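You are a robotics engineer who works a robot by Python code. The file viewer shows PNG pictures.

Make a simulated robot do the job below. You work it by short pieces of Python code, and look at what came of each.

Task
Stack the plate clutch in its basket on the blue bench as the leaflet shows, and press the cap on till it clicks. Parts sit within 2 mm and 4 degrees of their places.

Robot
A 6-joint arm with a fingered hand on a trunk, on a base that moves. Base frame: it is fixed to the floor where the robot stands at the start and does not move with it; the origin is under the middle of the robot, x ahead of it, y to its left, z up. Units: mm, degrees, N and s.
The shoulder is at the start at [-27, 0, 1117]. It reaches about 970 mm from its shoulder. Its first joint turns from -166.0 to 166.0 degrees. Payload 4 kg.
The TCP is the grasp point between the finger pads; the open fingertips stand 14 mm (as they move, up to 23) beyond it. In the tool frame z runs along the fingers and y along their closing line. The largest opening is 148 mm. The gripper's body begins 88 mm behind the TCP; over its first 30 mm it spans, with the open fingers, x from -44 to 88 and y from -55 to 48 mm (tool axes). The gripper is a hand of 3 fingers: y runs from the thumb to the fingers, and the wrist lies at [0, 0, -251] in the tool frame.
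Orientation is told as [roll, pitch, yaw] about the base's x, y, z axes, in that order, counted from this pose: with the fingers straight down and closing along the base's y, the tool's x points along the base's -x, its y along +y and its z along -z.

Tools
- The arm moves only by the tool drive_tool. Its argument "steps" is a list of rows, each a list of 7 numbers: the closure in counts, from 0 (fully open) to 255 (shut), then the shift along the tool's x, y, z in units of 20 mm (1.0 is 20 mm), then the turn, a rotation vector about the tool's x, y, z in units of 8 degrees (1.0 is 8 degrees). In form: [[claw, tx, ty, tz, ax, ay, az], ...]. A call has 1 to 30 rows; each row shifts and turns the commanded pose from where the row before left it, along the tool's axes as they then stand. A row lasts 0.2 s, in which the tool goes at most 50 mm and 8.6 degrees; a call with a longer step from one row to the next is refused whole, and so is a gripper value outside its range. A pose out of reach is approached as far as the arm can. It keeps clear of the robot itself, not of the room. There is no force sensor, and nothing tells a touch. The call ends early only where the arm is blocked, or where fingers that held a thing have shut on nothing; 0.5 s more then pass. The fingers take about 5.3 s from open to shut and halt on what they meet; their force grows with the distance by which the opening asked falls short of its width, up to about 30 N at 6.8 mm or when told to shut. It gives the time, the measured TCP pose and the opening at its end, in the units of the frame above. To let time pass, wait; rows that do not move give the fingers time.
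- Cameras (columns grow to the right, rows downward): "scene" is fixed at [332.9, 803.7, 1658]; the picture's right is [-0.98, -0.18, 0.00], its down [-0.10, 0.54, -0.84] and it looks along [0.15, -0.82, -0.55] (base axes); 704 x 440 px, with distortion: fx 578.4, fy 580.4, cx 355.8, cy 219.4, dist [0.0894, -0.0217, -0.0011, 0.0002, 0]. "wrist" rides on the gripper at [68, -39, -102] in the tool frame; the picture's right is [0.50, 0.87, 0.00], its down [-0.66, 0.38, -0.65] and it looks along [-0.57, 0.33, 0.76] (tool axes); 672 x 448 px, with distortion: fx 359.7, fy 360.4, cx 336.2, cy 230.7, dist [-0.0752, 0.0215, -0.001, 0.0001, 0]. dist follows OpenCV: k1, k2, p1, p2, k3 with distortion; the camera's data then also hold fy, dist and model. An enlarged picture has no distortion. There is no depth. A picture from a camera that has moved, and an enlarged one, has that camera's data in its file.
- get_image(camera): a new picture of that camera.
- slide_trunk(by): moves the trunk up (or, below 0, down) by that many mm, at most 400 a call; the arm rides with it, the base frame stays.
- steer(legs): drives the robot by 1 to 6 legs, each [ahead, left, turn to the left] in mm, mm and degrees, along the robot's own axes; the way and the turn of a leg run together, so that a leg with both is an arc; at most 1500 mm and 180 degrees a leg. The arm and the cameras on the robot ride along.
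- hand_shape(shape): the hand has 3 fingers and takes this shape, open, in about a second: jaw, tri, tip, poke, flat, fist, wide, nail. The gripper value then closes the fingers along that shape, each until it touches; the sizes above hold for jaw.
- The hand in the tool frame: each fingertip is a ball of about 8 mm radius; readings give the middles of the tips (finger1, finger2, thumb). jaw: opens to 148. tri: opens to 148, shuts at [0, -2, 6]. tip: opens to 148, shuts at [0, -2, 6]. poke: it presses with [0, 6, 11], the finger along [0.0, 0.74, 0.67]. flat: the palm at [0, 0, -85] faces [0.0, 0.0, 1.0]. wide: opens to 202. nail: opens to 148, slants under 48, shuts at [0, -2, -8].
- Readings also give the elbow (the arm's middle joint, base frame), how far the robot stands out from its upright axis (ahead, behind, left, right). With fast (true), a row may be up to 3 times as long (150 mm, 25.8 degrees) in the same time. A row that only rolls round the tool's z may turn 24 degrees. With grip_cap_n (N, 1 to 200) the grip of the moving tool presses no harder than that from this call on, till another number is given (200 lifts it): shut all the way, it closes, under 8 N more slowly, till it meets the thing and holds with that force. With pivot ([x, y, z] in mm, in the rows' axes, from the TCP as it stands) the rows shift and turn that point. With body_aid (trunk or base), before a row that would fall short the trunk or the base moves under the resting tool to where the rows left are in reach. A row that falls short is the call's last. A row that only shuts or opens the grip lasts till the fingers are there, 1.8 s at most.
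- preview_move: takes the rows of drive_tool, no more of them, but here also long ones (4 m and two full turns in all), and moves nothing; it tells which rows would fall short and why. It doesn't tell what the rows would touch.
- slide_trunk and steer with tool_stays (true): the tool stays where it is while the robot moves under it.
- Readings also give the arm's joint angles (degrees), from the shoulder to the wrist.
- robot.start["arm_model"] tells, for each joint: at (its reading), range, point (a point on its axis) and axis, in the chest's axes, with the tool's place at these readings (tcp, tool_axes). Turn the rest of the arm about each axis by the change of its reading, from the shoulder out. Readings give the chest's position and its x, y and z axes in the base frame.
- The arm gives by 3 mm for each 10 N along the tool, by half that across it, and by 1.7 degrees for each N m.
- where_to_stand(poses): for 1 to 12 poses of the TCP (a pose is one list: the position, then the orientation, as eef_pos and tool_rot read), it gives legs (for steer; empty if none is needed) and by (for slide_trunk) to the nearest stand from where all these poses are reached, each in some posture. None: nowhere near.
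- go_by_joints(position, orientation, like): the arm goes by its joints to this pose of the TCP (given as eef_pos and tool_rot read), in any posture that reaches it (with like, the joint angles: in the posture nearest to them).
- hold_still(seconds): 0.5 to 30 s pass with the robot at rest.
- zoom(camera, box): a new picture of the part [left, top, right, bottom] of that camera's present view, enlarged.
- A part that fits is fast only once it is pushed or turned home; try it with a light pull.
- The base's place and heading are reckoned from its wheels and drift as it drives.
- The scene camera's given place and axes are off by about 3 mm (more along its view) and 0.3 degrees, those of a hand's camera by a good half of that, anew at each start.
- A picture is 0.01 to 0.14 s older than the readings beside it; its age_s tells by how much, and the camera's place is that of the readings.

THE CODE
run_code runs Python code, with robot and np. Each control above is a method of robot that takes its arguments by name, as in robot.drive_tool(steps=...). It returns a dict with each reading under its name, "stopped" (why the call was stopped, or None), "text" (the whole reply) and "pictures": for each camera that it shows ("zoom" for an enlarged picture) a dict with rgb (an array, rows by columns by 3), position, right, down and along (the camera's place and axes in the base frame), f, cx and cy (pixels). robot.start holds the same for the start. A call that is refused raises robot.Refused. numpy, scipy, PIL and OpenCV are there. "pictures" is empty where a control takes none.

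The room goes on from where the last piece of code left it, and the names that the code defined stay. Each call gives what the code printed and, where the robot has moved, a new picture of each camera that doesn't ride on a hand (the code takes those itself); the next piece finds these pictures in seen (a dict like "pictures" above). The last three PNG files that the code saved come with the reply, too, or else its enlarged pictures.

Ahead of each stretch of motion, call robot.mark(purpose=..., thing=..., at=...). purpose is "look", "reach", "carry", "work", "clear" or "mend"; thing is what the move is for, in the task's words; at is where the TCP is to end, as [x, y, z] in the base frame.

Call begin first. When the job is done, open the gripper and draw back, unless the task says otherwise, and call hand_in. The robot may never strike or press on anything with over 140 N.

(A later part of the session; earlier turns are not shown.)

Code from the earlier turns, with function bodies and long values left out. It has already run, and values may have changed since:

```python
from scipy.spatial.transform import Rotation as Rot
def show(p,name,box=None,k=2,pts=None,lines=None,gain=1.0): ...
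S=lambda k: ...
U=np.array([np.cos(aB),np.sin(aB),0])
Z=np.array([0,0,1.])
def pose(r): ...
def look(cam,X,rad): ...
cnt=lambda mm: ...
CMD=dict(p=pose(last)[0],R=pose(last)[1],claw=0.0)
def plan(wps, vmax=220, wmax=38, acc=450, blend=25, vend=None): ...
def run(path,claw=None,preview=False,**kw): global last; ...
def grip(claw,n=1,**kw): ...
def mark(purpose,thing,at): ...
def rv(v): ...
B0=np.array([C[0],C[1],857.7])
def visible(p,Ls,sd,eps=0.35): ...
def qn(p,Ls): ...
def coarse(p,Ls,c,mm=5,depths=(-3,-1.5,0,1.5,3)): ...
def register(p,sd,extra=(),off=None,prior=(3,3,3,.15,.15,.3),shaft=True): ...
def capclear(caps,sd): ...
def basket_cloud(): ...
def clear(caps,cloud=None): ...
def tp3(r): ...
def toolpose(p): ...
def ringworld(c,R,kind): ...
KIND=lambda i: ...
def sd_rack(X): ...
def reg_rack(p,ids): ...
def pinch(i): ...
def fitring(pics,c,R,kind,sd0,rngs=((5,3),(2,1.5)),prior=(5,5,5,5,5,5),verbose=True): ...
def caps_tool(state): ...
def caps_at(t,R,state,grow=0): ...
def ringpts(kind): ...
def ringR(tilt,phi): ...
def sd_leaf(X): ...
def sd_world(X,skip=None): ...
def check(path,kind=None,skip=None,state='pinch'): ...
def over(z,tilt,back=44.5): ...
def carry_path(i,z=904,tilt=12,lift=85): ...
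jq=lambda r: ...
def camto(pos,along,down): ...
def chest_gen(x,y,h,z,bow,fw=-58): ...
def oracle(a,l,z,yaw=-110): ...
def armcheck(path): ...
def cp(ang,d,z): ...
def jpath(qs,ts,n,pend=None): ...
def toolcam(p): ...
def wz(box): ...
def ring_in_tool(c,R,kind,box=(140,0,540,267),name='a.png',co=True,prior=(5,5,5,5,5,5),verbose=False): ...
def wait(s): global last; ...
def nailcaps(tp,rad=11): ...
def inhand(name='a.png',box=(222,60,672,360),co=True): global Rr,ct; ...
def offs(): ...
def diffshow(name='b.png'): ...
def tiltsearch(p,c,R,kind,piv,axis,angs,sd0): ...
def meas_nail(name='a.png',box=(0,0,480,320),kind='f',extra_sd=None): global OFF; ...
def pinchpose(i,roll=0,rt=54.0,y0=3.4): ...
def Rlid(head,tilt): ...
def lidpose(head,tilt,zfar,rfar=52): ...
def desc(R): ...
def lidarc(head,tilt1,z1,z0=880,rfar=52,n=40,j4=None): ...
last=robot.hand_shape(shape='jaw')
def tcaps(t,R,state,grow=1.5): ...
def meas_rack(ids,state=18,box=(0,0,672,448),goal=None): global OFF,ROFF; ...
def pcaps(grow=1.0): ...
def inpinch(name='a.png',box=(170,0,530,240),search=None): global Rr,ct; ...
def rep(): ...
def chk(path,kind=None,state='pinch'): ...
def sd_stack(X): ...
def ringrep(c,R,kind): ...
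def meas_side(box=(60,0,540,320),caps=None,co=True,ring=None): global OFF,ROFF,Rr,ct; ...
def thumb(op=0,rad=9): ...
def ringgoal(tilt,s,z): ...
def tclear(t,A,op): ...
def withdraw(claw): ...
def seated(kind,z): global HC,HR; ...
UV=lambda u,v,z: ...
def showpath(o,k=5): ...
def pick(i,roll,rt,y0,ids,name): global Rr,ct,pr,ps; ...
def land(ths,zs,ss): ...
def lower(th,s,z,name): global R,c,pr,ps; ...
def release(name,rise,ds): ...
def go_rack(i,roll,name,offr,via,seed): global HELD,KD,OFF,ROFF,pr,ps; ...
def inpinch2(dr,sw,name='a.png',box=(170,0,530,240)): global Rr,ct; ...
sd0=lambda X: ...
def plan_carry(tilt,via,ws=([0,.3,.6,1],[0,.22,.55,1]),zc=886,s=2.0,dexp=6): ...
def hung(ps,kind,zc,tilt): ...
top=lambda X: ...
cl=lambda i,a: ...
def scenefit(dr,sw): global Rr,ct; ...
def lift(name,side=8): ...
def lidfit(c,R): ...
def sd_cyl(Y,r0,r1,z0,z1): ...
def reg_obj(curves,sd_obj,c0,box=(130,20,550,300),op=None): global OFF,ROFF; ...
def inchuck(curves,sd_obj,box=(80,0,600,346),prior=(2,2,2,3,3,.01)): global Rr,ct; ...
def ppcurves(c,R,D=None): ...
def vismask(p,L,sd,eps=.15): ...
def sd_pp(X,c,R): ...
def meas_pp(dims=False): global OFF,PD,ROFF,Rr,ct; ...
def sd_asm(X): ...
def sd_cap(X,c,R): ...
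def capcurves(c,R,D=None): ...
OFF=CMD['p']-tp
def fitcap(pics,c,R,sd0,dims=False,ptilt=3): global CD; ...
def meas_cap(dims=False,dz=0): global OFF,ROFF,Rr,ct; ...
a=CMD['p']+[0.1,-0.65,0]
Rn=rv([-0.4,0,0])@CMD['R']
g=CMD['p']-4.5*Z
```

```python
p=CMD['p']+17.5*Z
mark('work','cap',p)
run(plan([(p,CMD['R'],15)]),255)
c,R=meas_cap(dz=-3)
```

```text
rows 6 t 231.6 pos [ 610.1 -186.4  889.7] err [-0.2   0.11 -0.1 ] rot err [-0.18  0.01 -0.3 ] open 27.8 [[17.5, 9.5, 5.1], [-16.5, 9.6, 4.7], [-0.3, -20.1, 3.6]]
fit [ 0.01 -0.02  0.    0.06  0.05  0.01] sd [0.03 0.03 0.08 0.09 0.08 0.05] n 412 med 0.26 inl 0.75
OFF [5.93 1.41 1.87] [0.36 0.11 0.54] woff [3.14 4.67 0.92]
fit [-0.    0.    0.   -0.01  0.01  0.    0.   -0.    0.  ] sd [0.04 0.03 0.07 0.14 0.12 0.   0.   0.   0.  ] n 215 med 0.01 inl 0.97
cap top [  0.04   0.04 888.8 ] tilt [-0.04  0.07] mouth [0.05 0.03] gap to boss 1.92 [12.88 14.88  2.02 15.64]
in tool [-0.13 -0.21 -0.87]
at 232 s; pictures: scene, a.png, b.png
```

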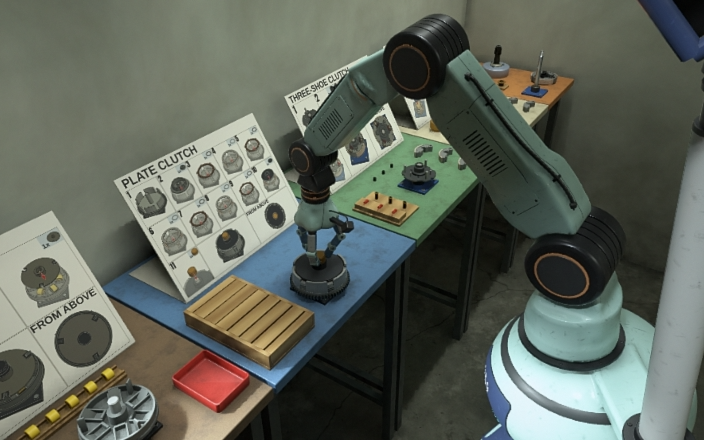

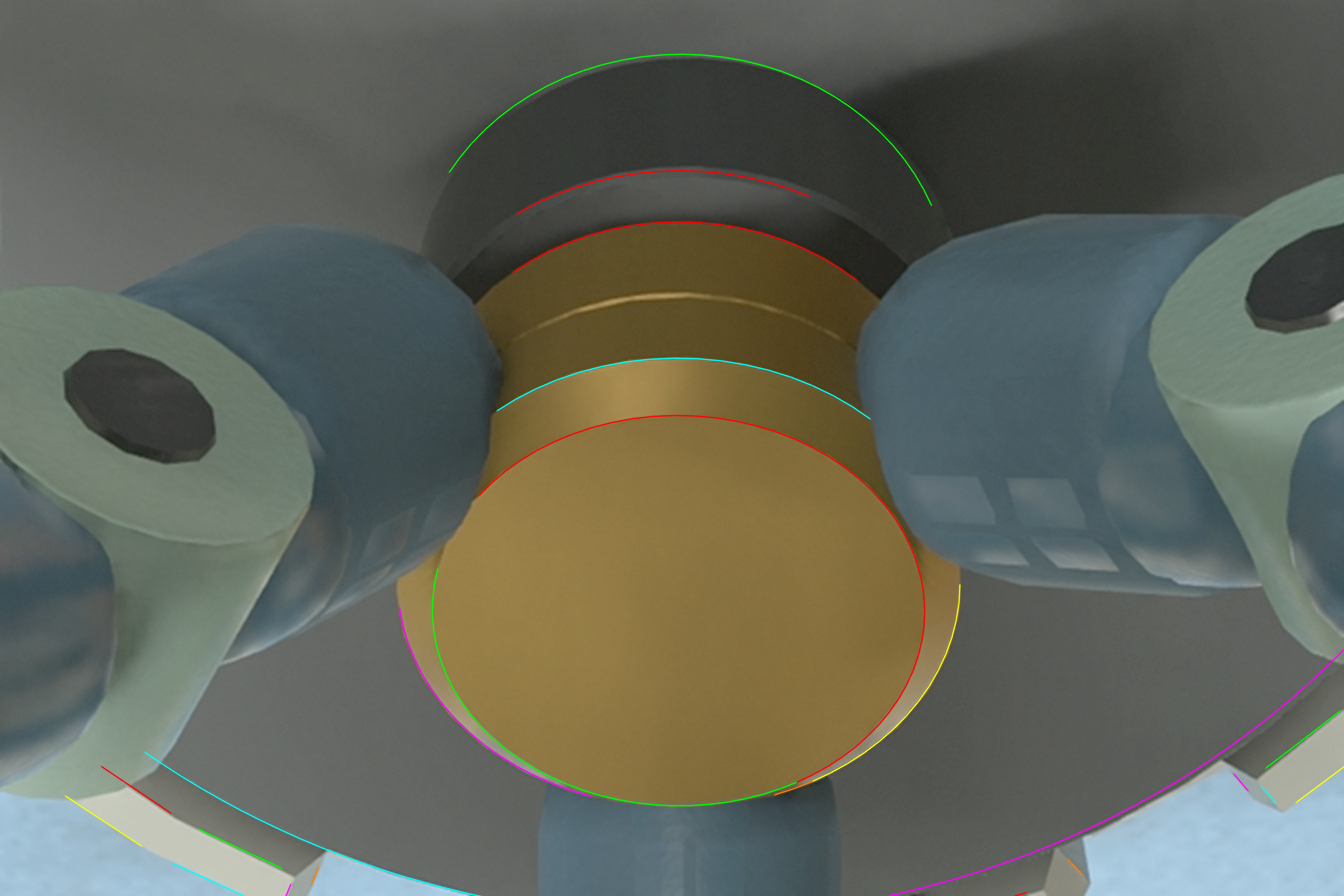

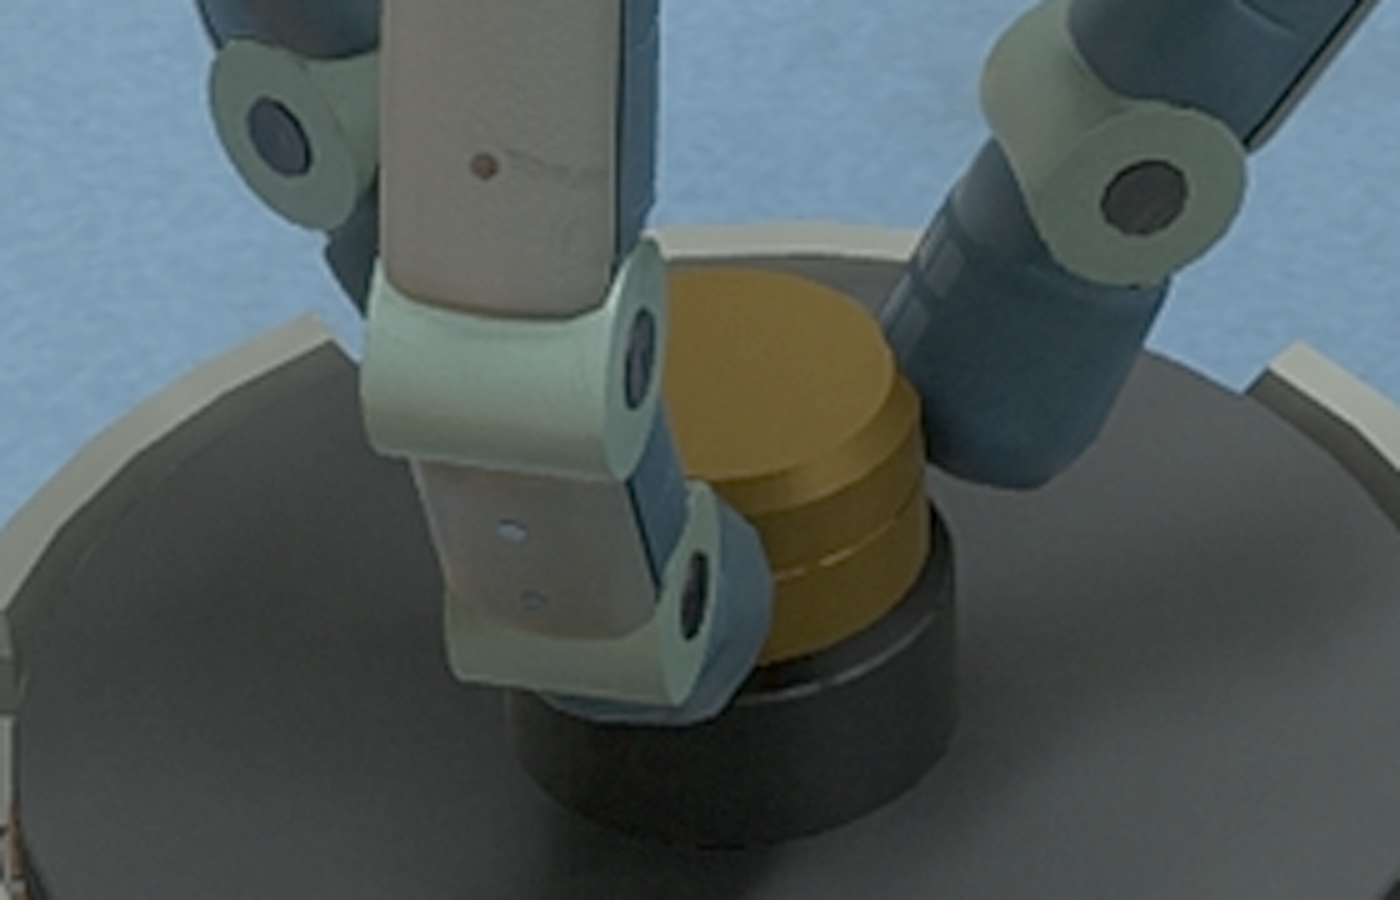

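```python
p0=CMD['p'].copy();R0=CMD['R'].copy()
pe=p0+130*Z-60*U
print(U,B0@U,pe)
mark('clear','cap',pe)
grip(cnt(44),1)
path=plan([(p0+45*Z,R0,120),(pe,R0)],vmax=160)
run(path,cnt(100))
ps=S(look('scene',B0,70));show(ps,'a.png',gain=1.4)
```

```text
[ 0.92 -0.38  0.  ] 630.2113648947831 [ 554.87 -163.55 1019.8 ]
rows 1 t 232.6 pos [ 608.5 -187.2  890.8] err [-1.8  -0.69  1.  ] rot err [ -0.46  -0.58 -60.6 ] open 44.5 [[25.3, 15.4, 4.6], [-25.6, 14.9, 5.8], [-0.2, -29.0, 5.8]]
rows 7 t 234.4 pos [ 553.8 -163.5 1022.8] err [-1.07  0.05  3.  ] rot err [ -0.42  -0.72 -60.7 ] open 97.6 [[50.7, 29.6, 5.6], [-49.4, 27.8, 6.1], [0.1, -58.4, 6.2]]
at 234 s; pictures: scene, a.png
```

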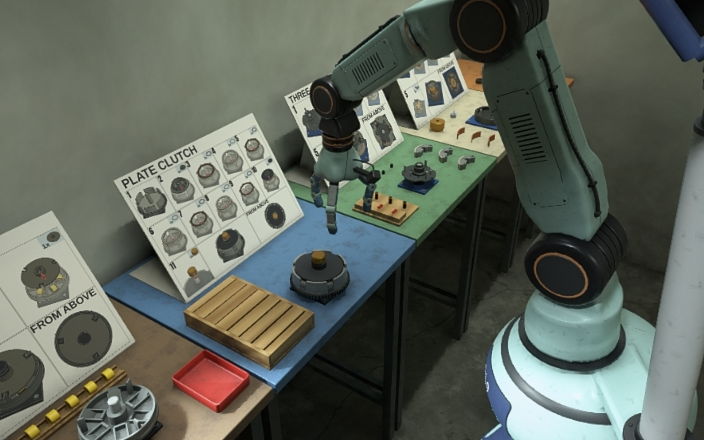

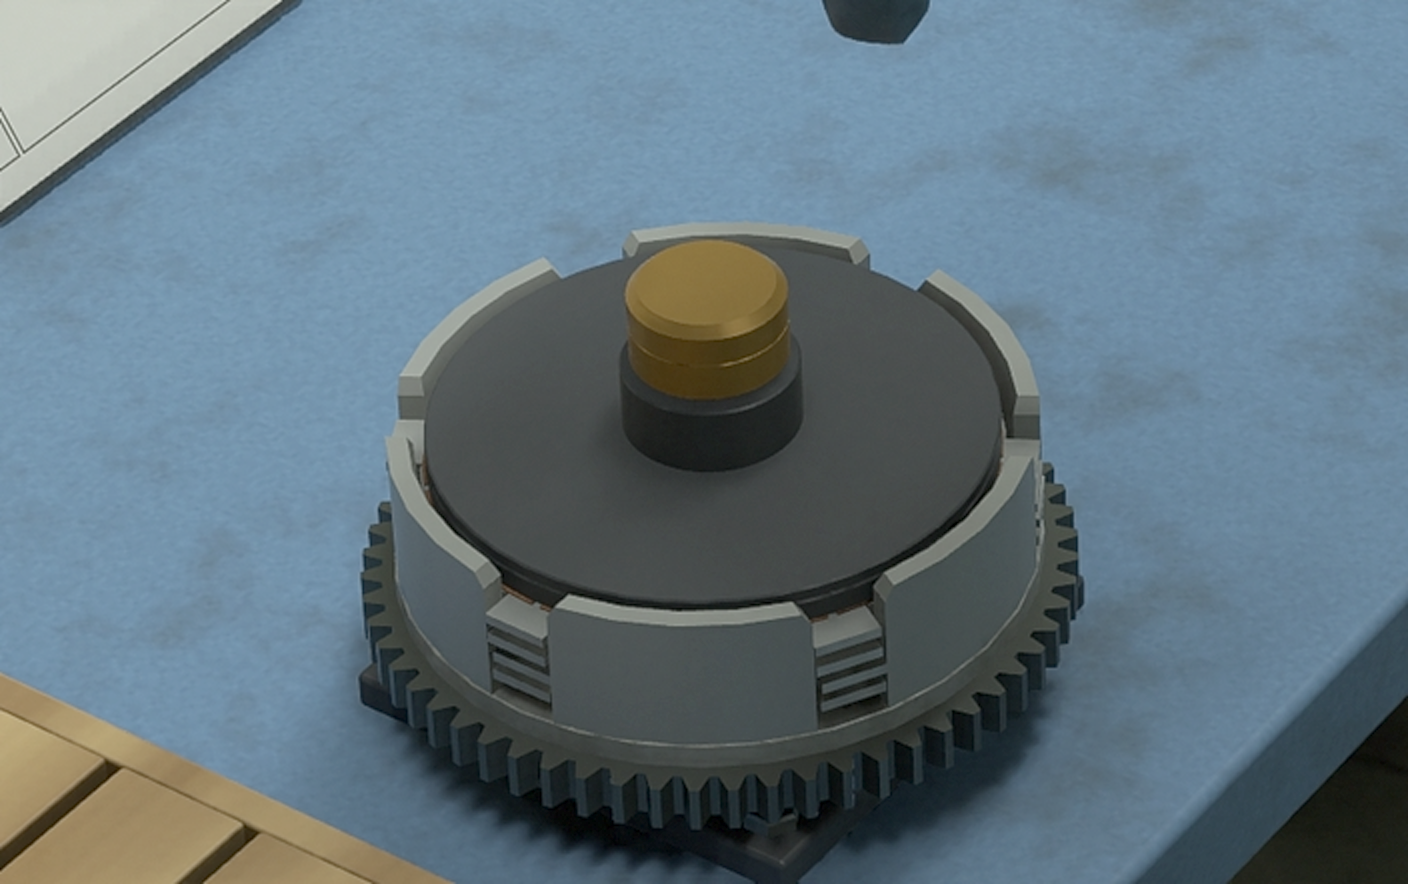

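```python
R0=np.diag([-1.,1,-1])
p,R=pose(last);print(last['tool_rot'],np.degrees(Rot.from_matrix(R@CMD['R'].T).as_rotvec()))
from PIL import Image
z=robot.zoom(camera='scene',box=[100,105,330,305])['pictures']['zoom'];Image.fromarray(z['rgb']).save('a.png')
z=robot.zoom(camera='scene',box=[170,195,300,300])['pictures']['zoom'];Image.fromarray(z['rgb']).save('b.png')
ps=S(look('scene',B0+10*Z,45))
Ls=[L for _,L in visible(ps,capcurves(c,np.eye(3)),lambda X:np.minimum(sd_asm(X),sd_cap(X,c,np.eye(3))),.15)]
show(ps,'c.png',lines=Ls,gain=1.4)
```

```text
[0.0, -0.8, -60.7] [-0.27 -0.04 -0.4 ]
at 234 s; pictures: a.png, b.png, c.png
```

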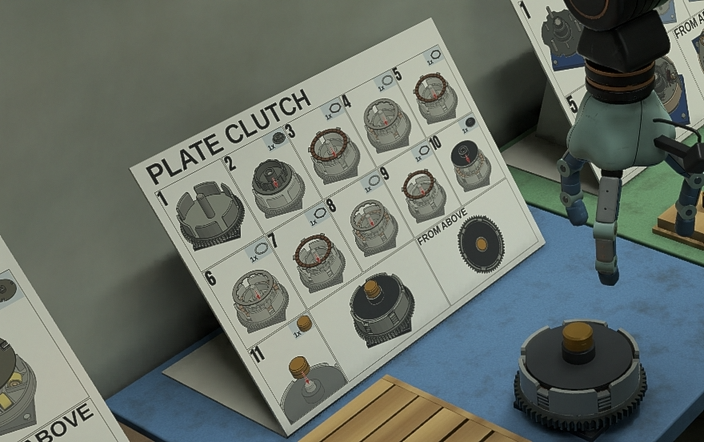

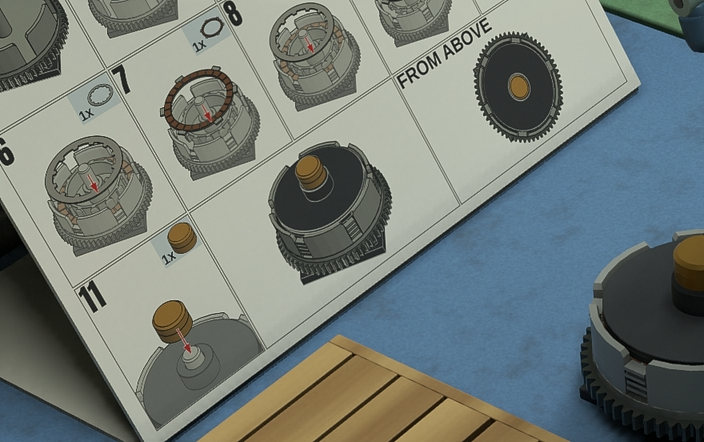

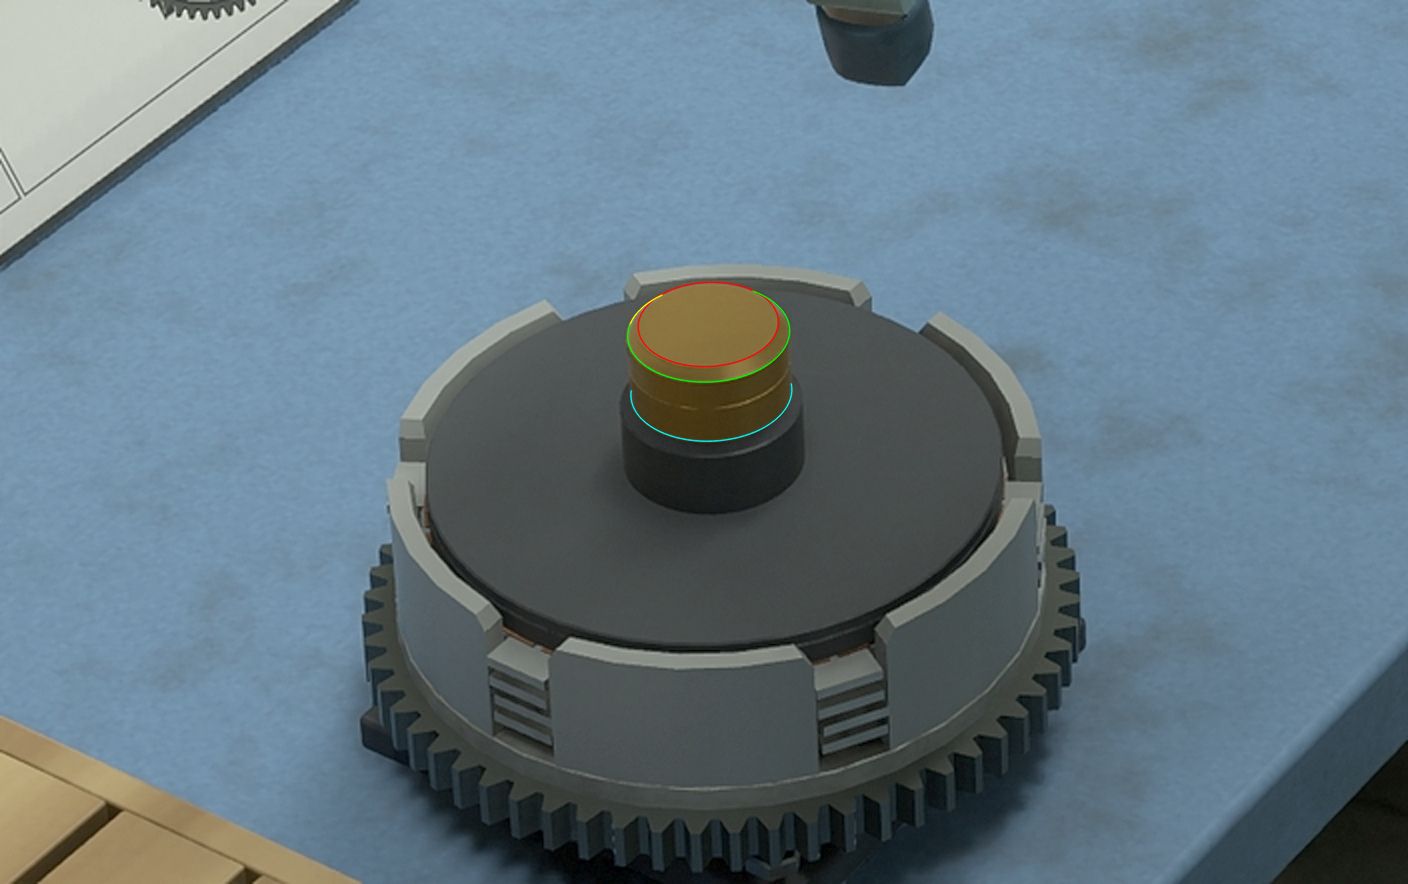

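Request:
hand_in()

```text
Handed in.
```

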